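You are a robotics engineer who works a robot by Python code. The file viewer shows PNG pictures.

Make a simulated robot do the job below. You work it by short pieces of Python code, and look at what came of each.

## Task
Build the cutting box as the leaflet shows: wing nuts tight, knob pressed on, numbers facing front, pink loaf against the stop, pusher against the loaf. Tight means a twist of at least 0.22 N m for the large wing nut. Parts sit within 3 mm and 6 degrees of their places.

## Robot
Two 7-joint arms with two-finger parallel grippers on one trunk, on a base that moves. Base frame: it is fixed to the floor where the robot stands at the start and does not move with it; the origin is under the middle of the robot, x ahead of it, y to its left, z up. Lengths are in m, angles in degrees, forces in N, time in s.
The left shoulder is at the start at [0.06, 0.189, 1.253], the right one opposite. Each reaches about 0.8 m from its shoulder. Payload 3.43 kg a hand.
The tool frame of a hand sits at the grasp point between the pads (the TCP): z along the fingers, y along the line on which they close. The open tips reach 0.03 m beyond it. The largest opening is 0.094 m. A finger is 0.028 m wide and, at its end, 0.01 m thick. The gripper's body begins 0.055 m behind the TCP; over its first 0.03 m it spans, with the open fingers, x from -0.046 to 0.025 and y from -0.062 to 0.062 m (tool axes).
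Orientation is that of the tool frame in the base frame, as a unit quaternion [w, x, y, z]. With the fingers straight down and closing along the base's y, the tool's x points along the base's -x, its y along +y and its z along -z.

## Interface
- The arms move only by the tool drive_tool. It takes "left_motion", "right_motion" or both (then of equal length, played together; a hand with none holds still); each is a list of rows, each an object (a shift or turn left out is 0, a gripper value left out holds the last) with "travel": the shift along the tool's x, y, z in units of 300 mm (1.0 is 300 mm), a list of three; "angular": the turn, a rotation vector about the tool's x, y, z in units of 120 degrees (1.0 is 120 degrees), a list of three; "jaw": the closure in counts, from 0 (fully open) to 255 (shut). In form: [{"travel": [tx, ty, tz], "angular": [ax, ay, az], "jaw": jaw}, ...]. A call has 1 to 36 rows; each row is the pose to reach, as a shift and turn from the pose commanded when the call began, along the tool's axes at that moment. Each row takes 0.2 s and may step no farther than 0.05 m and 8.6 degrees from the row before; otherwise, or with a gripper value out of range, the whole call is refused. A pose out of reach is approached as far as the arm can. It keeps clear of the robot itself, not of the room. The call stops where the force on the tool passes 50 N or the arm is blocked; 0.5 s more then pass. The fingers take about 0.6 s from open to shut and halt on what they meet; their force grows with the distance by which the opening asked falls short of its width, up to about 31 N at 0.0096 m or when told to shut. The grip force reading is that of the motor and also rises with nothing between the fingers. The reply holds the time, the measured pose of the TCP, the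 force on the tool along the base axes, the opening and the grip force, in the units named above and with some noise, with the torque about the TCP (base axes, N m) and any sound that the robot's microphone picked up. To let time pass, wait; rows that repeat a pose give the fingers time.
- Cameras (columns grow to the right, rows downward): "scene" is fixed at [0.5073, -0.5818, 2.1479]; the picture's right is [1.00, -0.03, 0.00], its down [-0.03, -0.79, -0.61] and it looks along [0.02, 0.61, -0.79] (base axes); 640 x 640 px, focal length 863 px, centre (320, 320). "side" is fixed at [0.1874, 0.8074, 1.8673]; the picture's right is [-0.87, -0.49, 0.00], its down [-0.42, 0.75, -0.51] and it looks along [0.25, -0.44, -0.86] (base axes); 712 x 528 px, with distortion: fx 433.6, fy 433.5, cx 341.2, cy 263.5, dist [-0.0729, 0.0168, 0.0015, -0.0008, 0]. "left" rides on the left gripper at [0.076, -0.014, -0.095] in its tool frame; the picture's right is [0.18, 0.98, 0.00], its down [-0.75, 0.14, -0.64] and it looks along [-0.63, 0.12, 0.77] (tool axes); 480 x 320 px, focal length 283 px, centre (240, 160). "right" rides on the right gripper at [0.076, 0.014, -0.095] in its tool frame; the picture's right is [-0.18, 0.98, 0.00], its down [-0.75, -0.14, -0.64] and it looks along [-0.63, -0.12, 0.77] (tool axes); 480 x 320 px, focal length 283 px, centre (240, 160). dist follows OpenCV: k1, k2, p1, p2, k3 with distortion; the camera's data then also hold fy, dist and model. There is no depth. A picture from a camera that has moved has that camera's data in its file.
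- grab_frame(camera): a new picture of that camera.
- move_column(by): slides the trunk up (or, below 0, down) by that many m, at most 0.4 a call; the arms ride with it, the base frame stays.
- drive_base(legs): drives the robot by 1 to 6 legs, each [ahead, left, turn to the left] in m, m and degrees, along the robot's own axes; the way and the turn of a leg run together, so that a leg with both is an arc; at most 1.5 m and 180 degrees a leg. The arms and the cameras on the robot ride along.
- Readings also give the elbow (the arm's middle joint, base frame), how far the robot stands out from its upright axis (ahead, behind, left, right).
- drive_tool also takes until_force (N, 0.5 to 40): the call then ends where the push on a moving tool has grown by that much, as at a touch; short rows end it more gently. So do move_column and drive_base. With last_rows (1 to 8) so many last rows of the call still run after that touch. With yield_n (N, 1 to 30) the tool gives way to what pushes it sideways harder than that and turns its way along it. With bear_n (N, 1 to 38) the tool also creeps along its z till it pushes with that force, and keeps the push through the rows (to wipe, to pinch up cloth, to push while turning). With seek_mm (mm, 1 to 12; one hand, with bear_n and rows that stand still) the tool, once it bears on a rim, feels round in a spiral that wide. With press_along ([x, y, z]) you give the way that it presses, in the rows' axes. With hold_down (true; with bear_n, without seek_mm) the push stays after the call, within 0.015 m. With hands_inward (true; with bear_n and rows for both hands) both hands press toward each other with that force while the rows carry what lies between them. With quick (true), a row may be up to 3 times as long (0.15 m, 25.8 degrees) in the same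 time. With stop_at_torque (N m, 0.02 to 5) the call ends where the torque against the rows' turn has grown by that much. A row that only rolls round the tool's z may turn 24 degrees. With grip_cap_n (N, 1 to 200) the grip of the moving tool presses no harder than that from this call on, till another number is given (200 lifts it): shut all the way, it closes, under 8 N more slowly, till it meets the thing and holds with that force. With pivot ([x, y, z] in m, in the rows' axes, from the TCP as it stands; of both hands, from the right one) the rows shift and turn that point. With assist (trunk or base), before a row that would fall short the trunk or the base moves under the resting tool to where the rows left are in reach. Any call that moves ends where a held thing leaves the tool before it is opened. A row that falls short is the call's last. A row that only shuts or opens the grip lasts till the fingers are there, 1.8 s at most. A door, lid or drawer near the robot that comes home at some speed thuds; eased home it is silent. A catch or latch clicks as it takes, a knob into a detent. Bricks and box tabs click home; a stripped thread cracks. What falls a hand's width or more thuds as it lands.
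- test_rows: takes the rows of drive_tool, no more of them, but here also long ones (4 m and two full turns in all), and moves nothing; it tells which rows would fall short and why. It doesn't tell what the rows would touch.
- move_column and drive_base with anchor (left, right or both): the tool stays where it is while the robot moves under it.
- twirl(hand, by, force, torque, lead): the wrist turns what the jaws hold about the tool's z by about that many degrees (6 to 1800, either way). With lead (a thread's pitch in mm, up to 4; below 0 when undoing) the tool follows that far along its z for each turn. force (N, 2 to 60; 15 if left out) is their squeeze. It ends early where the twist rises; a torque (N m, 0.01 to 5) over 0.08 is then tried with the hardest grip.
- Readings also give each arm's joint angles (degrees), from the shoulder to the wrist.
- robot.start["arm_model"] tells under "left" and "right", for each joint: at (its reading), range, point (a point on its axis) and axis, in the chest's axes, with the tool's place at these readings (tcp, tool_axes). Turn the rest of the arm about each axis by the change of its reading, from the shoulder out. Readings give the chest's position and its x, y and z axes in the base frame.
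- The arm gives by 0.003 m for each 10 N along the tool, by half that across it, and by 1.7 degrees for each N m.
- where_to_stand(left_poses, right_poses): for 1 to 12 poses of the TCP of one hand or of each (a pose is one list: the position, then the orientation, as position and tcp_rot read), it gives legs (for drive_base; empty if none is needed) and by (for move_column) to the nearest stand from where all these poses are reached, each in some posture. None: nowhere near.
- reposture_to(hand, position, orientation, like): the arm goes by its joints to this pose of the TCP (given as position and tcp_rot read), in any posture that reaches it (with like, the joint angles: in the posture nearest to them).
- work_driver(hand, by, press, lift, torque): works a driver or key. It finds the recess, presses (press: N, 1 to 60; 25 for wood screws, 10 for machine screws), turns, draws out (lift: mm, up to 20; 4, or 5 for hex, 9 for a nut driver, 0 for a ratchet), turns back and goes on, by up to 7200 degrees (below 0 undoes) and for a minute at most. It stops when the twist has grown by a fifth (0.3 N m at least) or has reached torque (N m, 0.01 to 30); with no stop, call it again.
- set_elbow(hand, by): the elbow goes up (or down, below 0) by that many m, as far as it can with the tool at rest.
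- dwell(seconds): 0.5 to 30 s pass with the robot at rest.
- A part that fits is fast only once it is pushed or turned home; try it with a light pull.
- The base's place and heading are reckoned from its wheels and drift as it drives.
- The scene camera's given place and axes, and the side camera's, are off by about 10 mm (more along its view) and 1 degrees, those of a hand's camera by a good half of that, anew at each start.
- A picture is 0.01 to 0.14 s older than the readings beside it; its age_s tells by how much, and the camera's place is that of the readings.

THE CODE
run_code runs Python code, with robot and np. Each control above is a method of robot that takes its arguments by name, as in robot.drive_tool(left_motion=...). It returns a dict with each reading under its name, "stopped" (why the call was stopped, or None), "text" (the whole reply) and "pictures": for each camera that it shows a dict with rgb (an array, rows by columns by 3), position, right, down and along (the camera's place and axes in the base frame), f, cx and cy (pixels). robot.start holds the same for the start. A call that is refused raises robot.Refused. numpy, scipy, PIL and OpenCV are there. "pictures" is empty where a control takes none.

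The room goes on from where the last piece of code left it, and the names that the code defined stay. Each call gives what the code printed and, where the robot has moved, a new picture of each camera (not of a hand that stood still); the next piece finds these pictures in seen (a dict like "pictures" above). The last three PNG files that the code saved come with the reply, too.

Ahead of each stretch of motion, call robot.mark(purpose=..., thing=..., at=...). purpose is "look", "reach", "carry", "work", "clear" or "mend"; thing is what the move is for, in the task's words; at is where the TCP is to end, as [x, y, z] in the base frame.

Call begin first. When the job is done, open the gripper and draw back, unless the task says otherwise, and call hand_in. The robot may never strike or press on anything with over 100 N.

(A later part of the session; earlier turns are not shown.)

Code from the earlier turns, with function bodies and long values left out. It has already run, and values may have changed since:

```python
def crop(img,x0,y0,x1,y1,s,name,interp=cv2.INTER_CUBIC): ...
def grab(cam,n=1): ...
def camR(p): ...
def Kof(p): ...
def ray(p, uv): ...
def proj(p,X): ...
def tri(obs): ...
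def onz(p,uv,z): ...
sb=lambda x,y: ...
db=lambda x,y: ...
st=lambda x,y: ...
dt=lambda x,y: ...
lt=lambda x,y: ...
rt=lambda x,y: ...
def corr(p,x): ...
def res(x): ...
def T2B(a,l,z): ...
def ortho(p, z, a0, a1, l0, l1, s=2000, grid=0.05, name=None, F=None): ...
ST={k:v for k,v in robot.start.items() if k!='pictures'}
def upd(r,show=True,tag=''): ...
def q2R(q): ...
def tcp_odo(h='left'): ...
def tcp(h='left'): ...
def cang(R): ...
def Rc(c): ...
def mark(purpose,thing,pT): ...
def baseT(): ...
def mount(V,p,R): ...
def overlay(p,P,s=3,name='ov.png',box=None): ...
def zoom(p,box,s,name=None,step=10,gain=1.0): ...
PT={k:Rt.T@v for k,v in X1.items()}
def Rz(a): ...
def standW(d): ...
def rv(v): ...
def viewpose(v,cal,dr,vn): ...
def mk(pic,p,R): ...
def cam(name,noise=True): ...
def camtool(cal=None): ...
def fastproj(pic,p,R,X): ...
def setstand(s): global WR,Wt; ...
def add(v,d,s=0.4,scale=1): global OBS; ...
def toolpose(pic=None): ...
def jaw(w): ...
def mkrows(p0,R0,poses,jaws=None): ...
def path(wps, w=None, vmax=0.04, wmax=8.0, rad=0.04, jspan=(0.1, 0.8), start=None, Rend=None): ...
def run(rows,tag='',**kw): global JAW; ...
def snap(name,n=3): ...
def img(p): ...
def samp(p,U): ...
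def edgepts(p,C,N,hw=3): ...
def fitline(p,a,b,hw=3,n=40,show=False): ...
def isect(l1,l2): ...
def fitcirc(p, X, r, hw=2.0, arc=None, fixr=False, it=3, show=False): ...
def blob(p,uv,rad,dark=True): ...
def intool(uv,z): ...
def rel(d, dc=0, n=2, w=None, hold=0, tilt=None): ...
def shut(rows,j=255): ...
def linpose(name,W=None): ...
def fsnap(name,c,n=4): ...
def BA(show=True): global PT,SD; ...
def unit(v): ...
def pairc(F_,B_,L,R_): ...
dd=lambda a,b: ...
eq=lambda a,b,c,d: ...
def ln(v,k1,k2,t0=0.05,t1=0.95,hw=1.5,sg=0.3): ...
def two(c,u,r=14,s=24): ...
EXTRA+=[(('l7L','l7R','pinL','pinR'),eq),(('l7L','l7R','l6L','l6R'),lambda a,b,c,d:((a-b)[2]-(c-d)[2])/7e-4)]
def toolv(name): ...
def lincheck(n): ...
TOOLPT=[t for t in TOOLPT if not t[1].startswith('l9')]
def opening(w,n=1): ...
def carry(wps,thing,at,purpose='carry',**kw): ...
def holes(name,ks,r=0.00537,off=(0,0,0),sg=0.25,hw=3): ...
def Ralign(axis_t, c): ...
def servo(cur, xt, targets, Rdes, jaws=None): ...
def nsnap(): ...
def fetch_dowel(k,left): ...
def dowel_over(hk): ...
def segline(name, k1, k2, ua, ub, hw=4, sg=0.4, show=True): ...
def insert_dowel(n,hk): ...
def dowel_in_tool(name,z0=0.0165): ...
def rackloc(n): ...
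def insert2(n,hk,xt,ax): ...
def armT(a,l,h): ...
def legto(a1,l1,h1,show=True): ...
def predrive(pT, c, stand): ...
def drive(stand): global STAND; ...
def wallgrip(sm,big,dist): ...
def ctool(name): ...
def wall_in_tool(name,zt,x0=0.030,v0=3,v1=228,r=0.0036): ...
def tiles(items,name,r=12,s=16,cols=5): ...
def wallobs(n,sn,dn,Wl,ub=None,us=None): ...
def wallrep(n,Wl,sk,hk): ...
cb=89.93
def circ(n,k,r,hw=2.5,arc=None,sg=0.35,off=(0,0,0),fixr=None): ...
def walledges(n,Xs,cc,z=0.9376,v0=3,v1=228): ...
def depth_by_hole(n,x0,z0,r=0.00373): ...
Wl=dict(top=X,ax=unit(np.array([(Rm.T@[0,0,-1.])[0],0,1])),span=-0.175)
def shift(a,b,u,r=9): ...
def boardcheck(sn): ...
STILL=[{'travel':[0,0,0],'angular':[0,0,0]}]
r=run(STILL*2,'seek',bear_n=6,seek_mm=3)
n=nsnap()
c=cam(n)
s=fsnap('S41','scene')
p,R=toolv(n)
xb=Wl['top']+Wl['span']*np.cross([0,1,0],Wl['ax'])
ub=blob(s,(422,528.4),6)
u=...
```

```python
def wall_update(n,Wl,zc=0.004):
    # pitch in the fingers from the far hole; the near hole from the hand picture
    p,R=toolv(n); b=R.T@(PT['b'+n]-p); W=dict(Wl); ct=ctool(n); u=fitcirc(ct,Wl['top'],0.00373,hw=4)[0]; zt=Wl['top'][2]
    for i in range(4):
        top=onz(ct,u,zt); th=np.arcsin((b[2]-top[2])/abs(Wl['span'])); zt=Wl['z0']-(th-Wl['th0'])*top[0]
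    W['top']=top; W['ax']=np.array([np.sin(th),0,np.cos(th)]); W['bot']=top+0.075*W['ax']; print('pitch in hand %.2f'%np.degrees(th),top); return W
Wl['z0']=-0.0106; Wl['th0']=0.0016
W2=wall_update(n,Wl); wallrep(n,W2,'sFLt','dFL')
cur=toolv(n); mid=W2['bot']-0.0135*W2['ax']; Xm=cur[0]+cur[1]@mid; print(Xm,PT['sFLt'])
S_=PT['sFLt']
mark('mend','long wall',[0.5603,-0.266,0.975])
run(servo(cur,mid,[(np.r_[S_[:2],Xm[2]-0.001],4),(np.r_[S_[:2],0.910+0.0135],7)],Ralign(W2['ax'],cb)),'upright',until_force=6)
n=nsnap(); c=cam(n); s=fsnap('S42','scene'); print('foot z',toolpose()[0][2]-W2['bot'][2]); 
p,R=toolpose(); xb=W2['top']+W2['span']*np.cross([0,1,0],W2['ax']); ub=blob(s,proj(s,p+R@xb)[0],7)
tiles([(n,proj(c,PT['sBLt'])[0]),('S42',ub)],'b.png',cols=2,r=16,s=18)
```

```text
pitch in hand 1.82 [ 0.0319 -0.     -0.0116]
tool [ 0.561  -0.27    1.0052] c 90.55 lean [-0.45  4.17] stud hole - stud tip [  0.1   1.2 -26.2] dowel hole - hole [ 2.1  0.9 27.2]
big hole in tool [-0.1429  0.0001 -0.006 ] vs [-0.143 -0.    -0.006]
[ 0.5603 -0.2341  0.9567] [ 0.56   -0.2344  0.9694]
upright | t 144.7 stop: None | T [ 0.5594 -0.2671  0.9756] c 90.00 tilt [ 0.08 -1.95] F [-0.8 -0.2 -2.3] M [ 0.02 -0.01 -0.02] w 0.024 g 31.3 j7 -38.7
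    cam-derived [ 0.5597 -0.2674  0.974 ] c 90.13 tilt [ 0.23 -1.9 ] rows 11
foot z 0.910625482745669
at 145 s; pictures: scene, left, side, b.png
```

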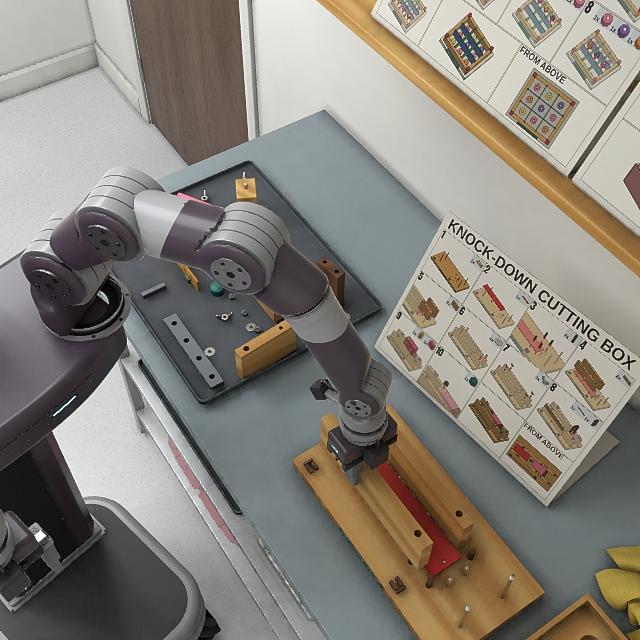

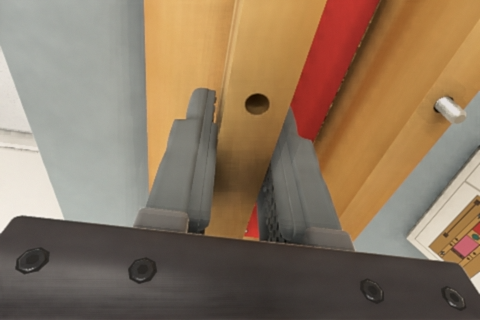

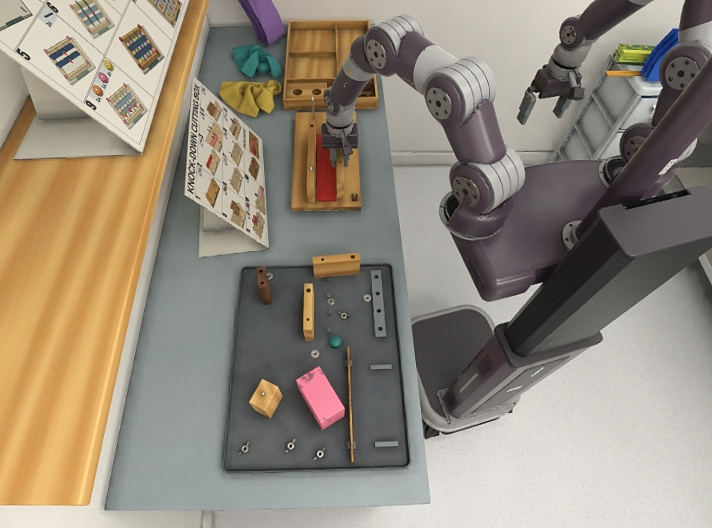

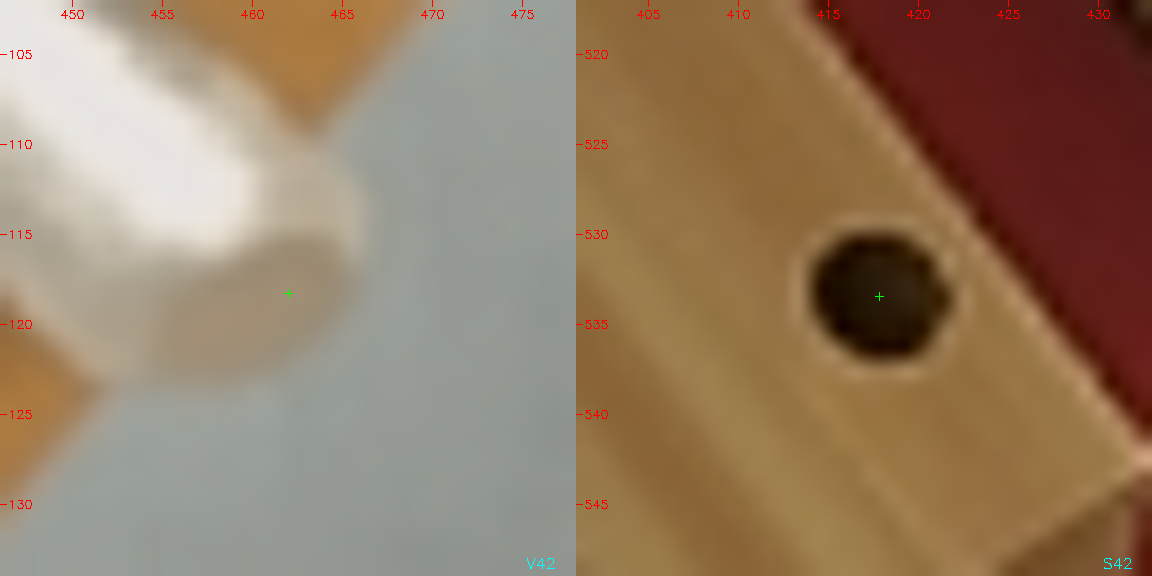

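```python
add(n,{'sBLt':(460,119.2)},0.5); segline(n,'c_FL','c_FR',('v',5),('v',180))
PT['b'+n]=p+R@xb; add('S42',{'b'+n:ub},0.25); TOOLPT.append((n,'b'+n,xb,np.array([0.0005,0.0006,0.002])))
BA(); W3=wall_update(n,Wl); wallrep(n,W3,'sFLt','dFL')
```

```text
line mad 0.1 g 26.4
left [-0.5 -1.   6.3] [ 0.18  0.58 -0.05] +- [0.2 0.4 0.5] [0.06 0.06 0.05] tip [-0.2  0.6 -0.3] 1.1 cam [ 0.0727 -0.0139 -0.0895]
drift {1: array([-2.09,  1.02,  0.33]), 2: array([-1.52,  6.  ,  1.38])}
V41 [ 0.91 -0.96 -0.17] [-0.016 -0.036 -0.017]
V42 [0.3  0.52 0.08] [ 0.003 -0.013 -0.021]
pitch in hand 1.84 [ 0.0319 -0.0001 -0.0116]
tool [ 0.56   -0.2668  0.9741] c 90.10 lean [ 0.24 -0.06] stud hole - stud tip [  0.1  -0.2 -59.8] dowel hole - hole [ 0.8 -1.1  6.5]
big hole in tool [-0.143  -0.0001 -0.006 ] vs [-0.143  -0.0001 -0.006 ]
at 145 s; pictures: none, as the robot has not moved
```

```python
S_=PT['sFLt']; mark('carry','long wall',[0.5603,-0.2665,0.945])
run(servo(toolv(n),W3['bot'],[(np.r_[S_[:2]+[0,0.0002],0.906],2),(np.r_[S_[:2]+[0,0.0002],0.878],8)],Ralign(W3['ax'],89.9)),'seat wall',until_force=10)
n=nsnap(); s=fsnap('S43','scene'); print('foot z',toolpose()[0][2]-W3['bot'][2]); zoom(s,(310,400,510,620),5,'b.png',step=20);
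```

```text
seat wall | t 147.6 stop: stopped in row 10 (left hand): the force on the tool changed by as much as was asked; the commanded pose now lies on the row's line, as far along as the tool got | T [ 0.5616 -0.2652  0.948 ] c 89.74 tilt [ 0.06 -1.69] F [-1.7 -0.9 -0.1] M [-0.2   0.03 -0.02] w 0.024 g 30.8 j7 -39.4
    ["stopped in row 10 (left hand): the force on the tool changed by as much as was asked; the commanded pose now lies on the row's line, as far along as the tool got"]
    cam-derived [ 0.5606 -0.2659  0.9473] c 89.70 tilt [ 0.13 -1.66] rows 10
foot z 0.8838805068856298
at 148 s; pictures: scene, left, side, b.png
```

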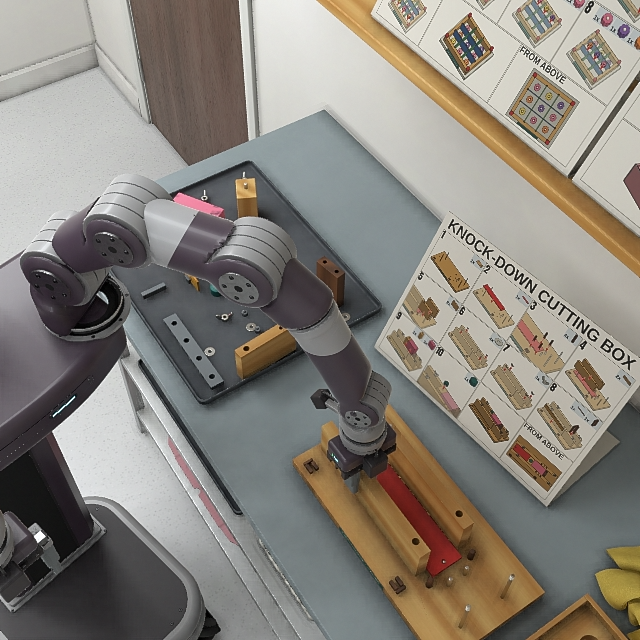

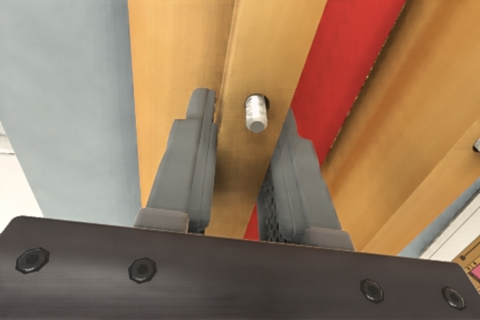

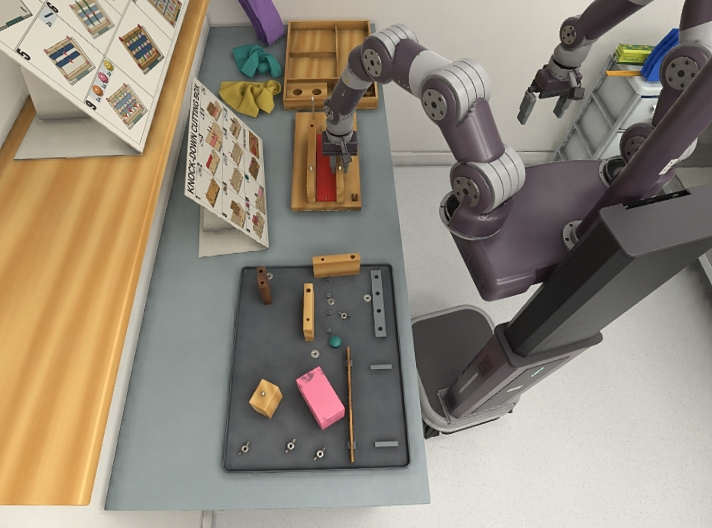

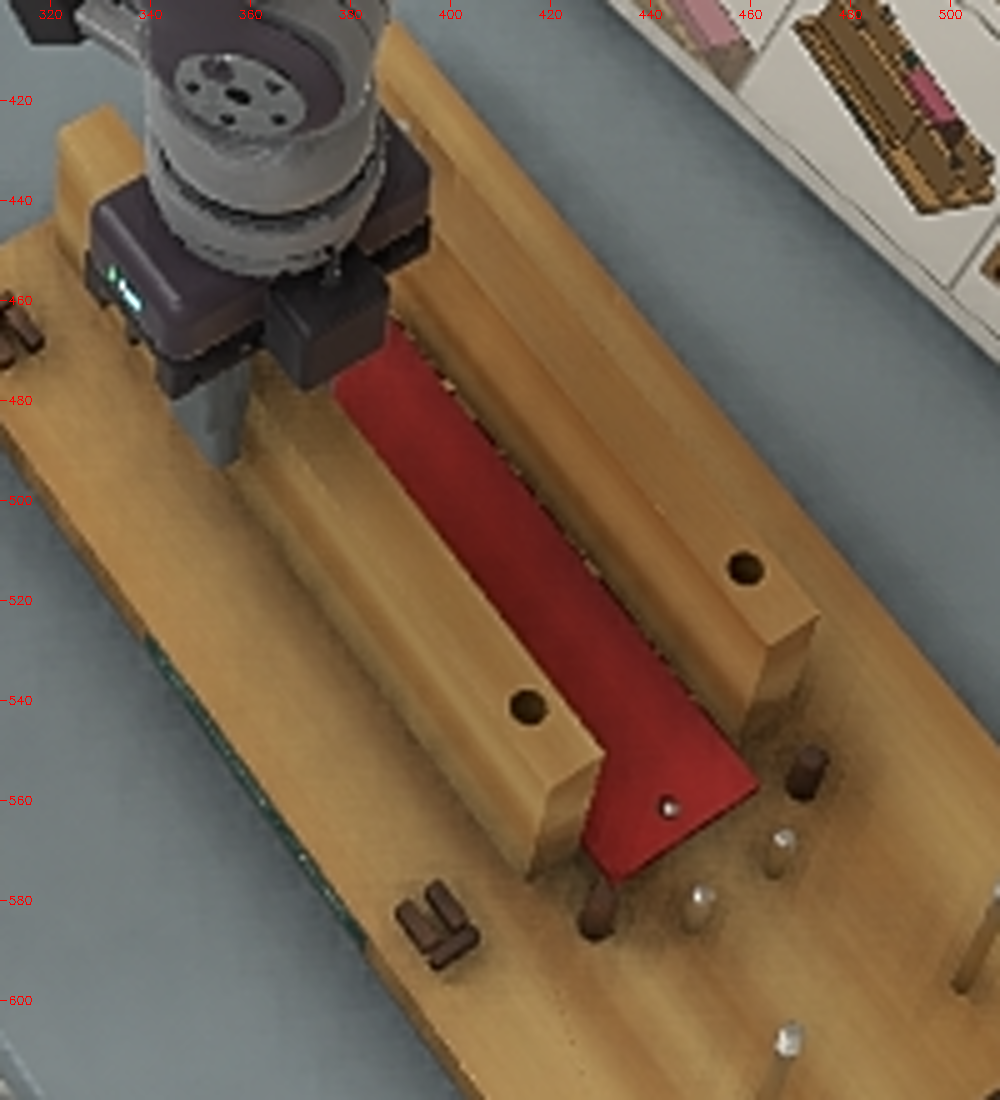

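```python
g,cc=wallgrip('SW1sm','SW1big',0.020); print(g,cc)
p,R=toolpose(); mark('clear','long wall',[p[0],p[1],1.02]); run(opening(0.036),'open')
carry([(p[0],p[1],1.025,None),(g[0],g[1],1.02,cc),(g[0],g[1],0.982,cc)],'short wall',[g[0],g[1],0.927],'reach',rad=0.022)
n=nsnap(); c=cam(n); overlay(c,{k:PT[k] for k in PT if k.startswith(('SW','w','stop','nut','push'))},3,'a.png');
s=fsnap('S44','scene'); d=fsnap('D44','side'); boardcheck('S44'); zoom(s,(310,390,530,620),5,'b.png',step=20)
for hk,u in(('h_FL',(415.5,541.5)),('h_BL',(459,513.5))):
    ub=blob(s,u,6); print(hk,(onz(s,ub,0.9568)-PT[hk])*1e3)
```

```text
[0.6423 0.1881 0.9381] 90.05034813354578
open | t 148.2 stop: None | T [ 0.562  -0.2654  0.9478] c 89.74 tilt [-0.   -1.59] F [0.2 0.8 0.4] M [ 0.03 -0.01 -0.03] w 0.0361 g 0.0 j7 -39.3
    cam-derived [ 0.5609 -0.266   0.9471] c 89.73 tilt [ 0.08 -1.61] rows 1
reach short wall | t 152.6 stop: None | T [0.6425 0.1877 0.9814] c 90.41 tilt [-0.3  -0.17] F [-0.   0.8  0.1] M [-0.01  0.02  0.  ] w 0.0361 g 0.3 j7 -107.0
    cam-derived [0.6416 0.1874 0.9807] c 89.95 tilt [-0.23 -0.2 ] rows 17
board shift px [array([ 0.07, -0.05,  0.98]), array([ 0.04, -0.06,  0.98]), array([0.01, 0.01, 1.  ]), array([-0.03,  0.05,  0.96])]
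h_FL [-0.1982  0.0803 74.4797]
h_BL [ 0.4181 -0.7005 74.5249]
at 153 s; pictures: scene, left, side, a.png, b.png
```

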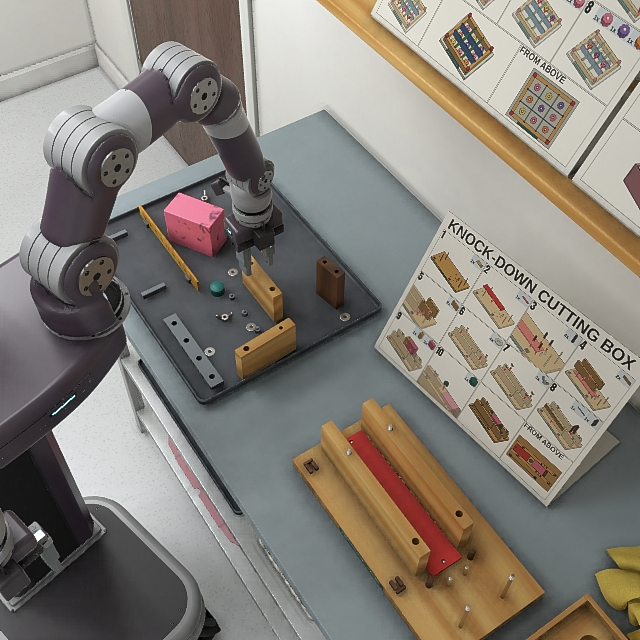

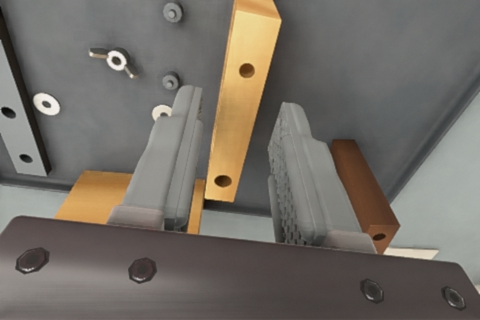

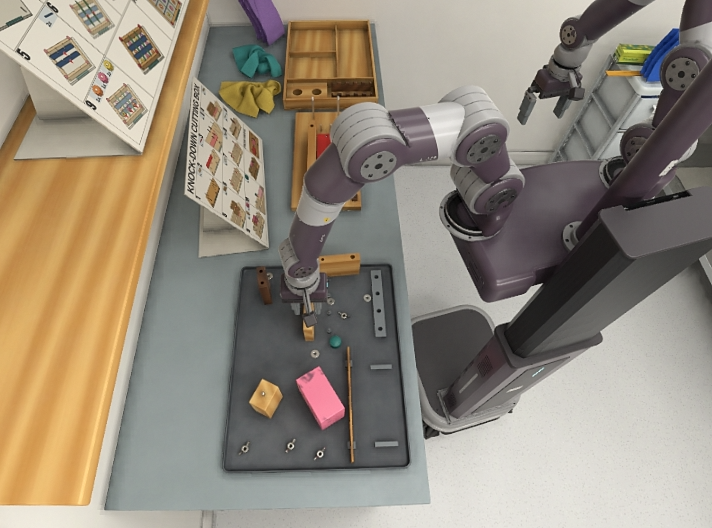

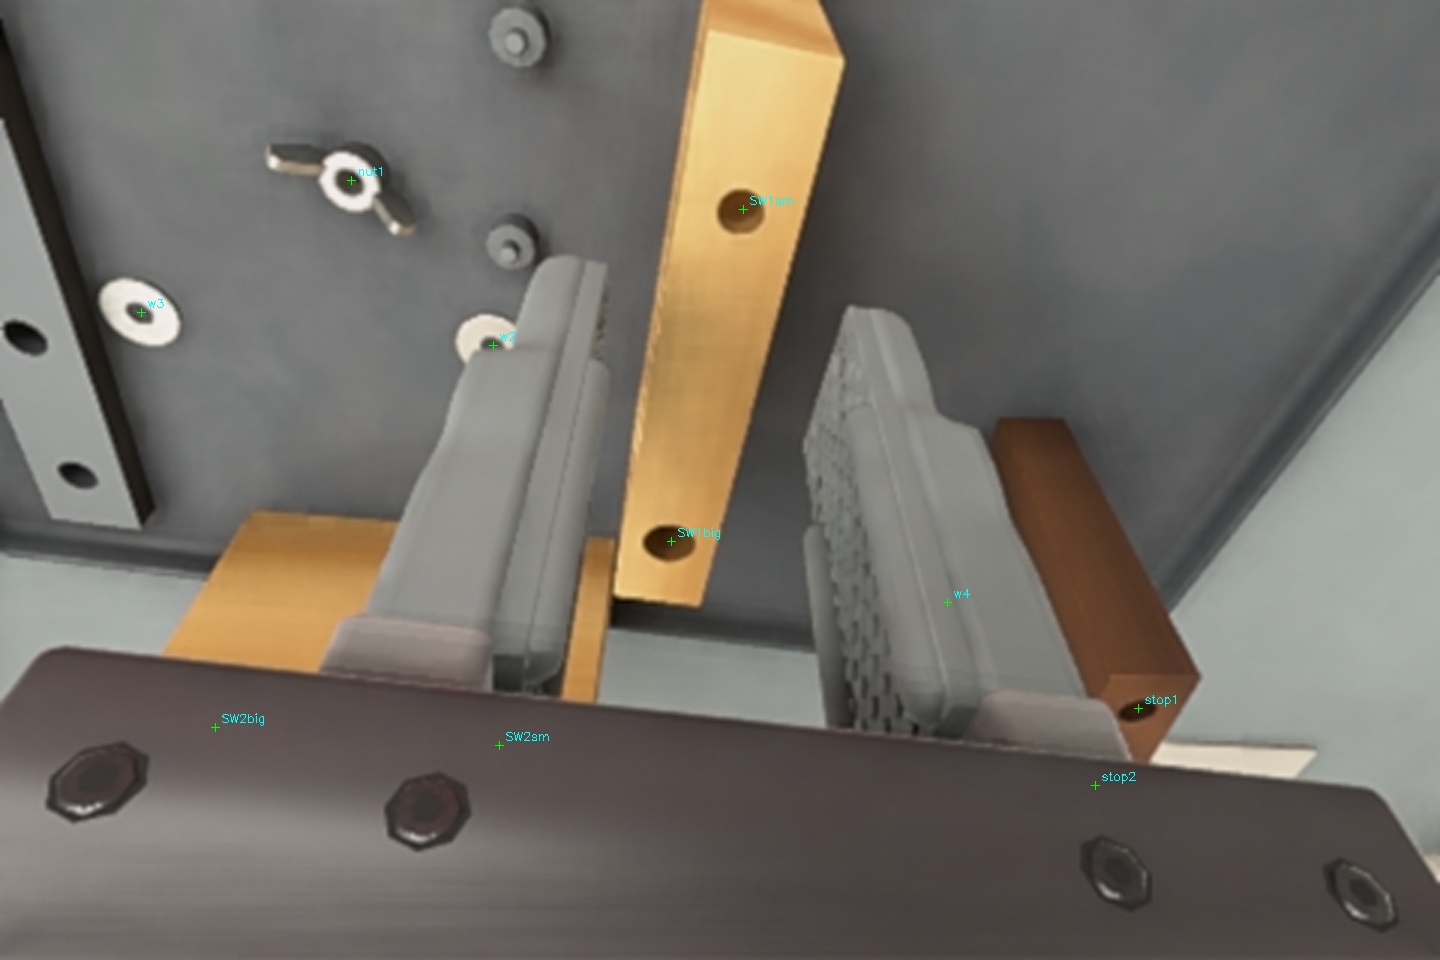

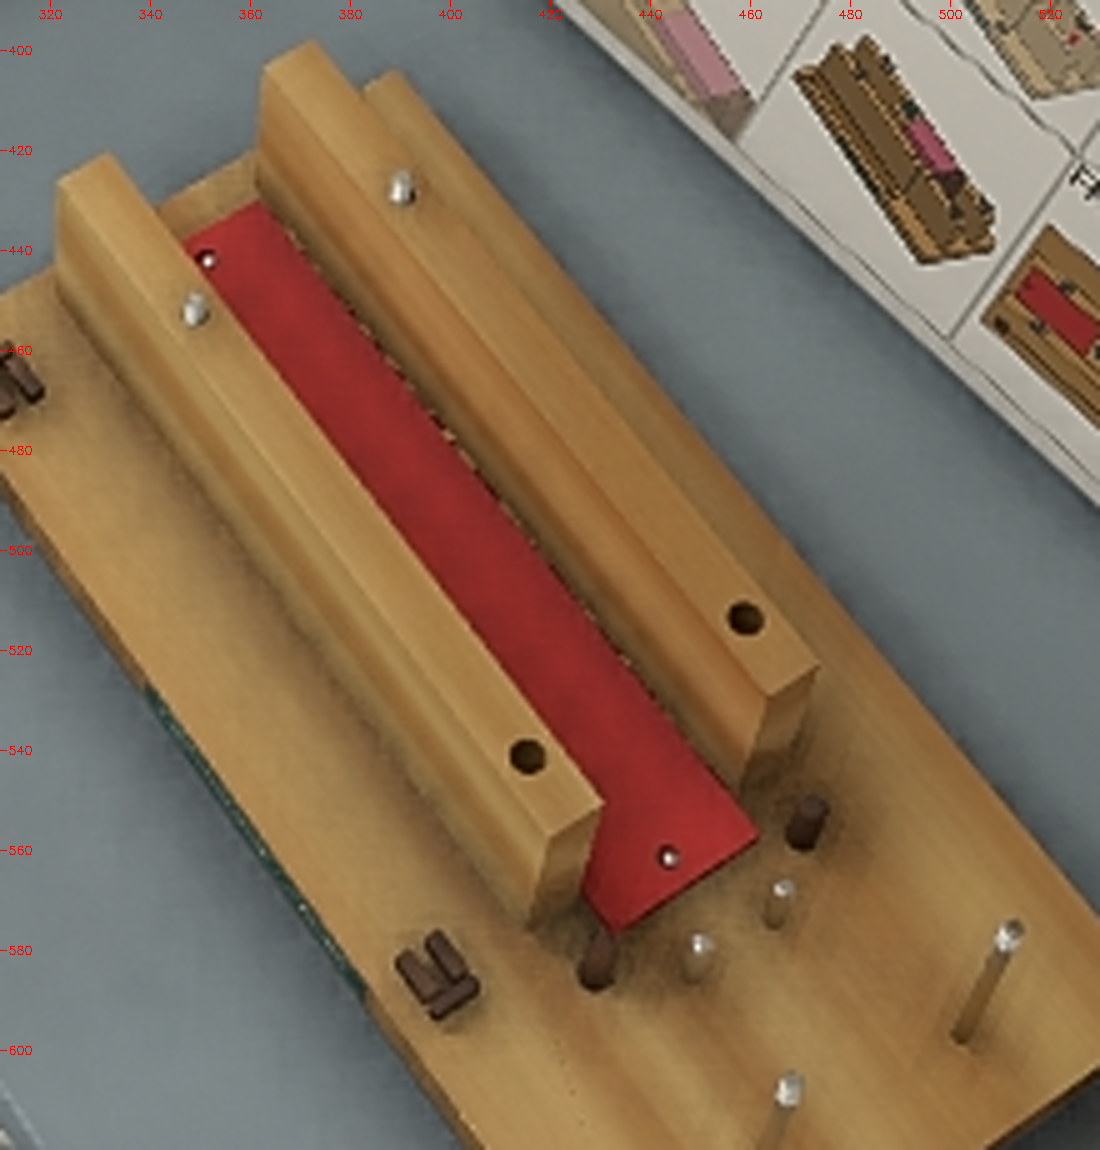

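```python
for k,hk,u in(('WF','h_FL',(415.5,541.5)),('WB','h_BL',(459,513.5))):
    ub=blob(s,u,6); PT[k]=onz(s,ub,0.957); add('S44',{k:ub},0.2); EXTRA.append(((k,hk),lambda a,b:((a-b)[2]-0.075)/4e-4))
def traymarks(n,ks):
    c=cam(n)
    for k in ks:
        r={'w':0.0098,'r':0.00555,'n':0.0027}.get(k[0], 0.0037 if k.endswith('sm') else 0.0054)
        if k[0]=='n': add(n,{k:blob(c,proj(c,PT[k])[0],6 if c['position'][2]<1.05 else 5)},0.4)
        else: circ(n,k,r,hw=4,sg=0.3)
traymarks(n,['SW1sm','SW1big','w3','rdw3','rdw4','nut1']); BA()
g,cc=wallgrip('SW1sm','SW1big',0.020); cur=toolv(n); print(g,cc,cur[0])
run(servo(cur,[0,0,0],[([g[0],g[1],0.974],2),([g[0],g[1],0.927],9)],Rc(cc)),'down',until_force=8)
n=nsnap(); npre=n; overlay(cam(n),{k:PT[k] for k in PT if k.startswith(('SW','w','stop','nut','rdw'))},3,'a.png');
```

```text
circ [0.642  0.2076 0.9381] d 7.46 mm mad 0.04 mm
circ [0.642  0.1323 0.9381] d 10.94 mm mad 0.08 mm
circ [0.4962 0.1203 0.8653] d 19.82 mm mad 0.09 mm
circ [0.4699 0.1121 0.8733] d 10.22 mm mad 0.09 mm
circ [0.4701 0.064  0.8733] d 10.18 mm mad 0.07 mm
left [-0.6 -1.   6.3] [ 0.19  0.58 -0.05] +- [0.2 0.4 0.5] [0.06 0.06 0.05] tip [-0.2  0.6 -0.2] 1.2 cam [ 0.0727 -0.0139 -0.0896]
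drift {1: array([-2.09,  0.98,  0.33]), 2: array([-1.49,  6.02,  1.38])}
V42 [0.28 0.5  0.08] [ 0.003 -0.012 -0.022]
V44 [ 0.23  0.27 -0.32] [ 0.016 -0.012  0.029]
[0.6423 0.1881 0.9381] 90.0576584165466 [0.6419 0.1878 0.9804]
down | t 155.3 stop: None | T [0.642  0.1889 0.9271] c 90.41 tilt [-0.3  -0.17] F [ 0.3  0.2 -0.2] M [ 0.    0.02 -0.03] w 0.0361 g 0.0 j7 -107.1
    cam-derived [0.6423 0.1881 0.927 ] c 90.10 tilt [-0.27 -0.18] rows 11
at 155 s; pictures: scene, left, side, a.png
```

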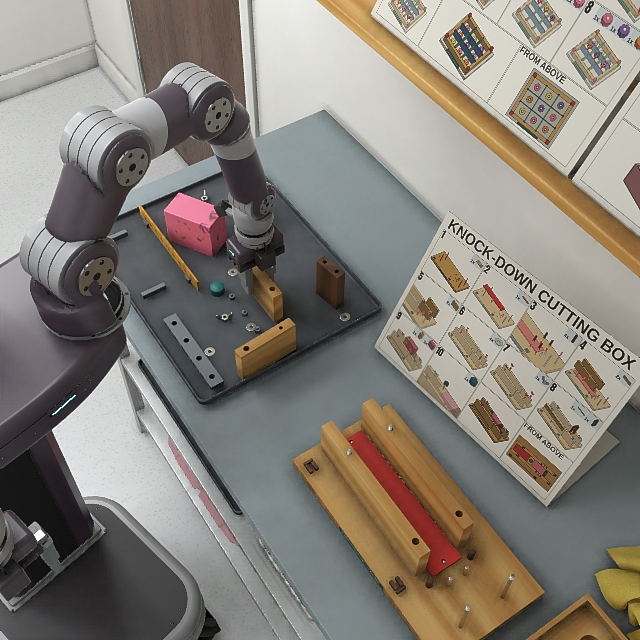

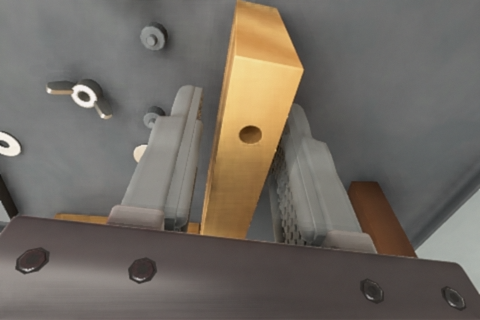

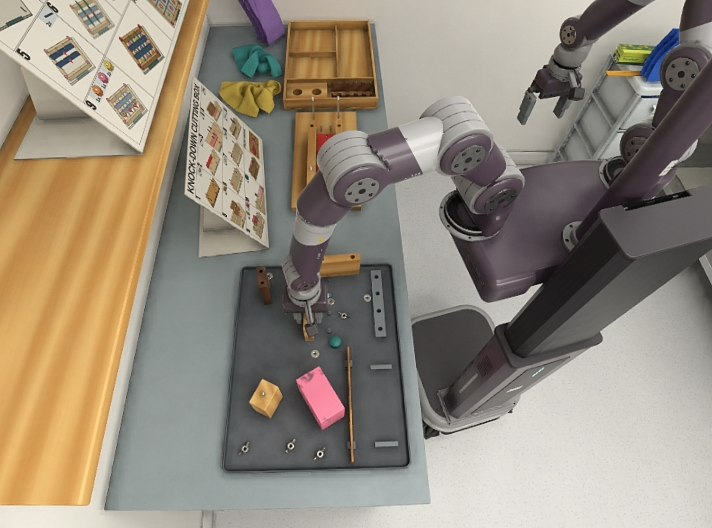

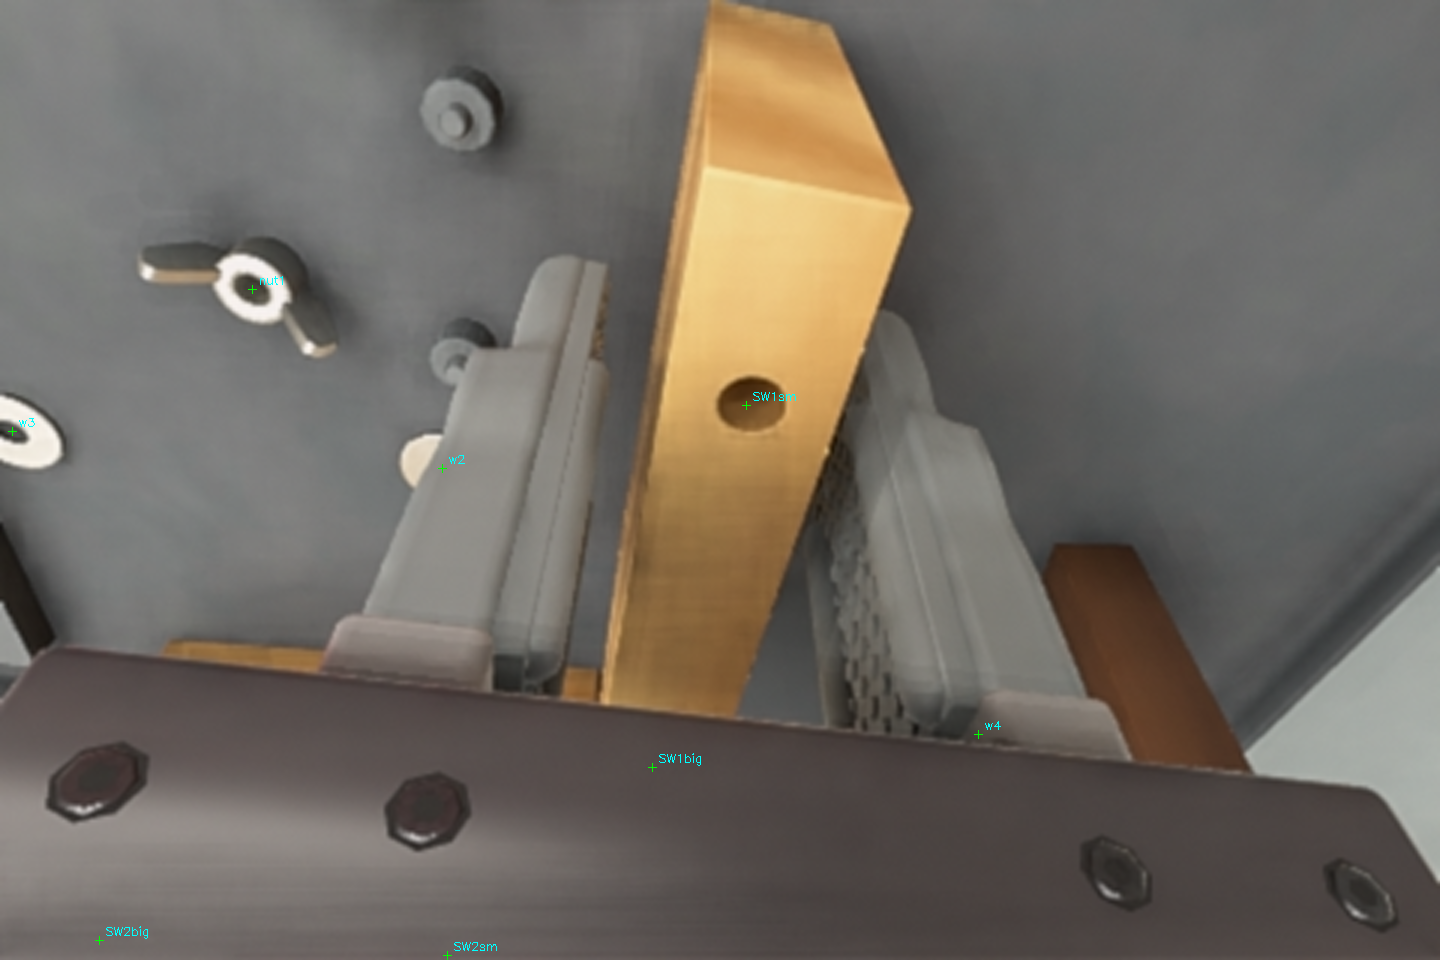

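```python
traymarks(n,['SW1sm','nut1']); BA(False); Gp=toolv(n)
run([{'travel':[0,0,0],'angular':[0,0,0],'jaw':255}],'grip wall',grip_cap_n=200)
n=nsnap()
def sw_in_tool(n,zt,pitch,hw=3):
    ct=ctool(n); u,X,rr=fitcirc(ct,[0.020,0,zt],0.00373,hw=6,show=True); o=[]
    for z in(zt,zt+0.075):
        U=proj(ct,[[X[0]+0.025,-0.007,z],[X[0]+0.025,0.007,z]])
        if U[:,1].min()<3: U=proj(ct,[[X[0]+0.025,0.0,z],[X[0]+0.025,0.008,z]])
        l=fitline(ct,U[0],U[1],hw,n=20); A,B=onz(ct,l[0],z),onz(ct,l[1],z); o.append((A[0]+B[0])/2)
    print('end face x at top, foot',np.round(o,4),'pitch by picture %.2f, by grasp %.2f'%(np.degrees((o[1]-o[0])/0.075),np.degrees(pitch)))
    wall_in_tool(n,zt,x0=0.02,v0=75); return X,o
def mkwall(X,th,span):
    W=dict(top=np.array(X),ax=np.array([np.sin(th),0,np.cos(th)]),span=span,z0=X[2],th0=th); W['bot']=W['top']+0.075*W['ax']; return W
zt=Gp[1].T@(PT['SW1sm']-Gp[0]); th0=(Gp[1].T@[0,0,-1.])[0]; print(zt)
X,o=sw_in_tool(n,zt[2],th0); Wl=mkwall(X,th0,-0.075)
assert 0.022<ST['left_grip_width']<0.026
Bst=np.array([0.100,-0.108,-72]); S_=PT['sBRt']; cs=269.93
tg=S_+[0,0,0.018]-Rc(cs)@Wl['bot']; q=predrive(tg,cs,Bst); print(tg,q)
p,R=toolpose()
carry([(p[0],p[1],1.05,None),q],'short wall',tg-[0,0,0.105],rad=0.04)
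drive(Bst)
n=nsnap(); c=cam(n); overlay(c,{k:PT[k] for k in PT if k.startswith(('h_','s','c_','pin','d','lf','W')) and 'V' not in k},3,'a.png')
s=fsnap('S47','scene'); zoom(s,(380,460,580,640),5,'b.png',step=20);
```

```text
circ [0.6428 0.2083 0.9381] d 7.55 mm mad 0.07 mm
grip wall | t 155.8 stop: None | T [0.6419 0.1892 0.9272] c 90.15 tilt [-0.21  0.14] F [-0.1  0.4  0.6] M [-0.06  0.02 -0.04] w 0.0236 g 30.8 j7 -105.9
    cam-derived [0.6404 0.1865 0.9248] c 90.15 tilt [-0.18  0.03] rows 1
[ 0.0204  0.0003 -0.0116]
circ [ 0.0201  0.     -0.0116] d 7.50 mm mad 0.07 mm
end face x at top, foot [0.0453 0.0449] pitch by picture -0.24, by grasp 0.17
circ [ 0.0201  0.     -0.0116] d 7.50 mm mad 0.07 mm
edges y at hole, yaw [[0.01, 0.0665], [-0.01, -0.3409], [-0.0093, -0.0418]]
[ 0.6407 -0.509   1.0508] (np.float64(0.6179613285603824), np.float64(-0.3404586674174552), np.float64(1.050794923671759), np.float64(265.8941700204554))
carry short wall | t 161.8 stop: None | T [ 0.621  -0.3403  1.0521] c 265.99 tilt [ 0.05 -0.1 ] F [-0.1  0.  -0.6] M [-0.   -0.01  0.02] w 0.0236 g 31.4 j7 139.1
    cam-derived [ 0.6199 -0.3412  1.0515] c 266.09 tilt [ 0.05 -0.15] rows 27
drive | t 164.1 stop: None | T [ 0.6415 -0.5081  1.0549] c 269.90 tilt [ 0.12 -0.2 ] F [-0.9 -0.1 -1.3] M [-0.03  0.03  0.02] w 0.0236 g 30.6 j7 139.0
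base [  0.0956  -0.1038 -72.0358]
at 164 s; pictures: scene, right, left, side, a.png, b.png
```

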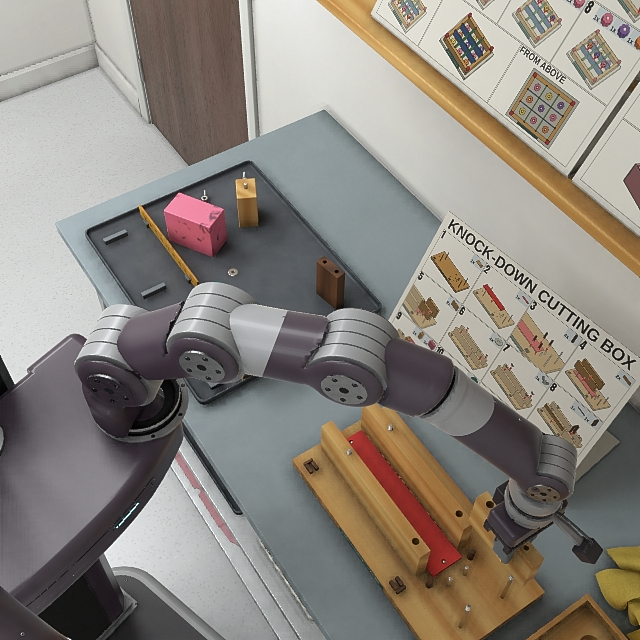

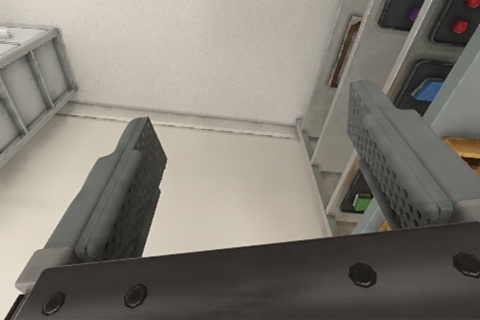

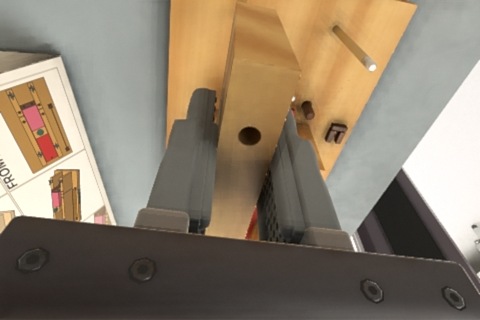

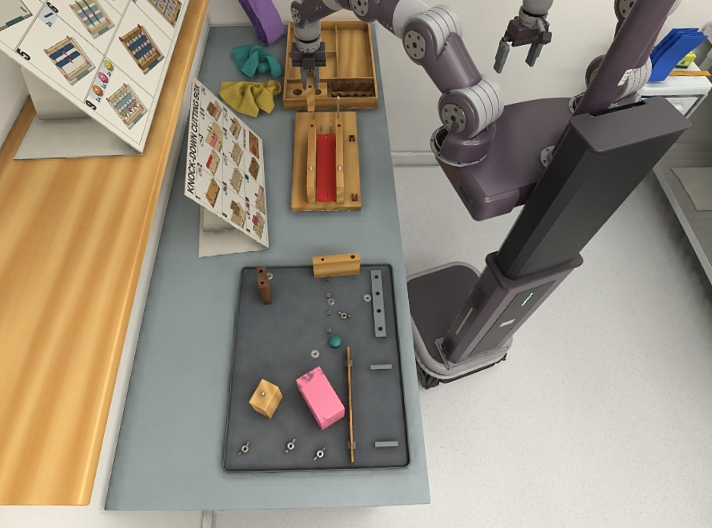

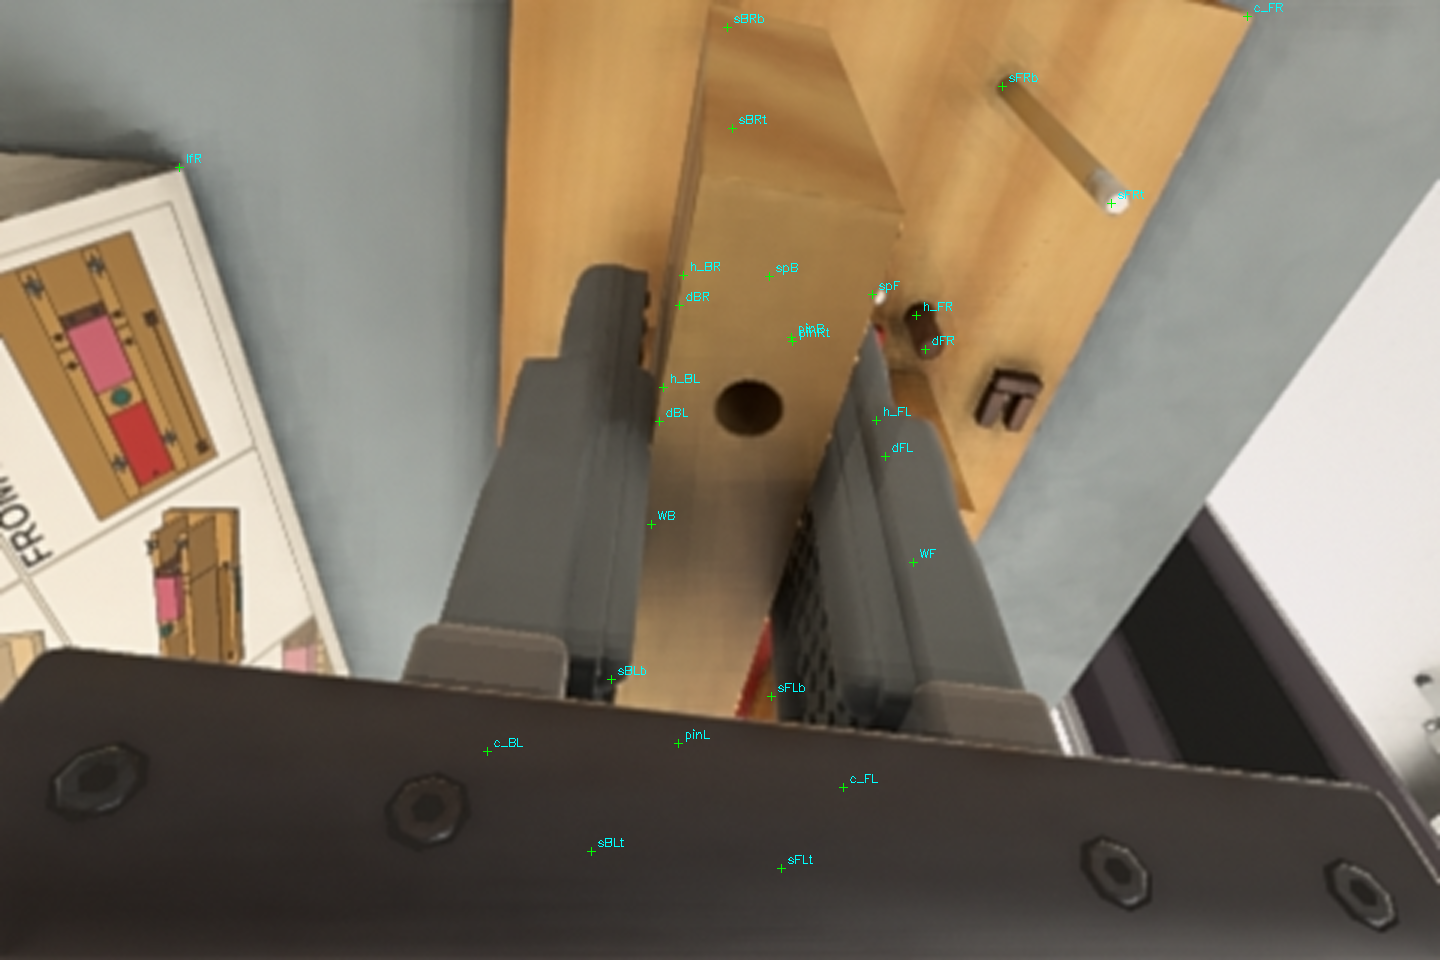

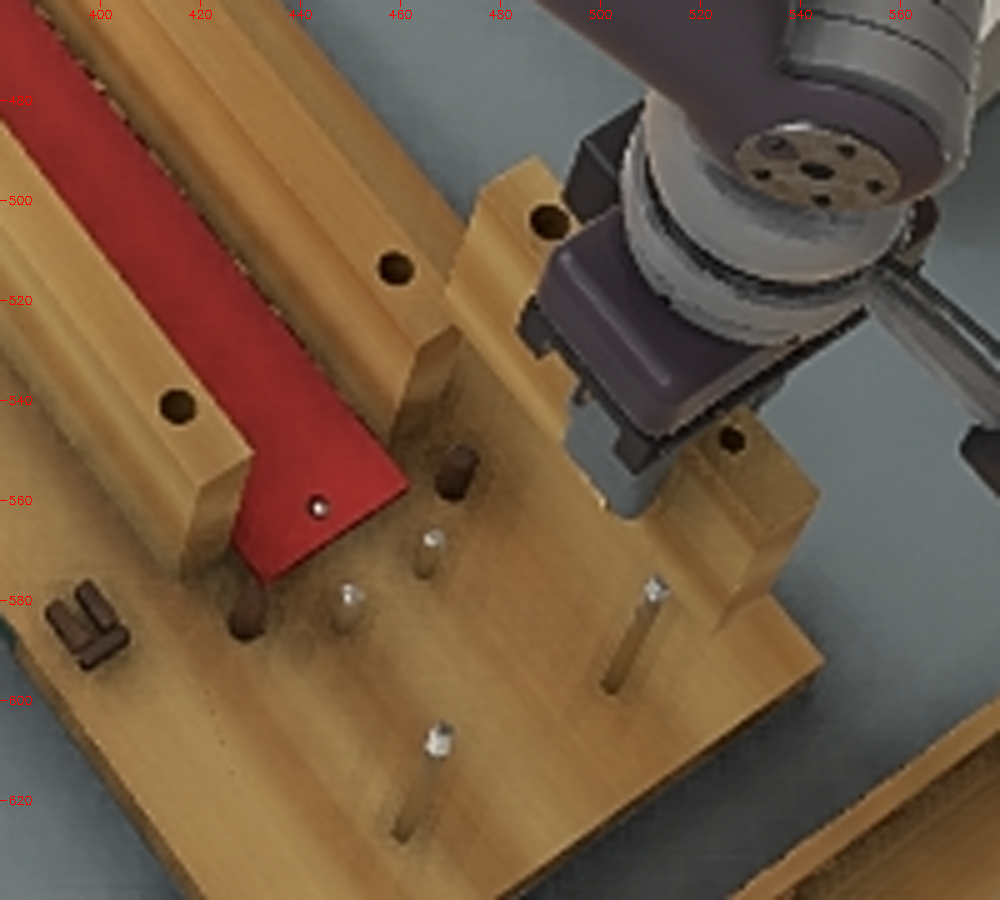

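```python
Wl=mkwall(X,np.radians(-0.12),-0.075)
def swobs(n,sn,Wl,ub=None,us=None):
    p,R=toolv(n); s=cam(sn); xb=Wl['top']+Wl['span']*np.cross([0,1,0],Wl['ax'])
    for k,xt,u,rad,sg in(('b'+n,xb,ub,6,[0.0003,0.0003,0.0006]),('s'+n,Wl['top'],us,4.5,[0.0002,0.0002,0.0004])):
        if u is None: continue
        if u is True: u=blob(s,proj(s,p+R@xt)[0],rad+1)
        PT[k]=p+R@xt; add(sn,{k:blob(s,u,rad)},0.25); TOOLPT.append((n,k,xt,np.array(sg)))
def tipblob(n,k,rad=7):
    c=cam(n); u=blob(c,proj(c,PT[k])[0],rad,dark=False); return u
add(n,{'sFRt':(1115/3,204.5/3),'c_FR':(1252/3,20/3),'lfR':(181/3,167/3)},0.6)
swobs(n,'S47',Wl,(490,504.2),(526.4,547.8)); BA(False); c=cam(n)
segline(n,'c_FL','c_FR',('v',12),('v',175)); segline(n,'c_BL','c_BR',('v',5),('v',140))
circ(n,'dFR',0.0045,arc=(30,180),hw=2); BA(); wallrep(n,Wl,'sBRt','dBR')
tiles([(n,proj(cam(n),PT[k])[0]) for k in('sFRt','c_FR','lfR','dFR')],'b.png',cols=4,r=12,s=18)
```

```text
line mad 0.1 g 22.5
line mad 0.12 g 39.7
circ [ 0.56   -0.4543  0.9034] d 9.00 mm mad 0.09 mm
left [-0.5 -0.9  6.2] [ 0.17  0.57 -0.05] +- [0.2 0.4 0.5] [0.06 0.05 0.05] tip [-0.2  0.6 -0.4] 1.1 cam [ 0.0727 -0.0139 -0.0896]
drift {2: array([-1.49,  5.95,  1.38]), 3: array([-0.78,  5.82,  1.38])}
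V45 [-0.35 -0.45 -0.46] [ 0.017 -0.027 -0.011]
V47 [ 0.01 -0.   -0.31] [ 0.008 -0.034 -0.001]
tool [ 0.6413 -0.5088  1.0527] c 269.81 lean [ 0.17 -0.04] stud hole - stud tip [ 0.7  0.5 20. ] dowel hole - hole [ 0.3  0.2 86. ]
big hole in tool [-0.0549  0.     -0.0118] vs [-0.0549  0.     -0.0118]
at 164 s; pictures: b.png
```

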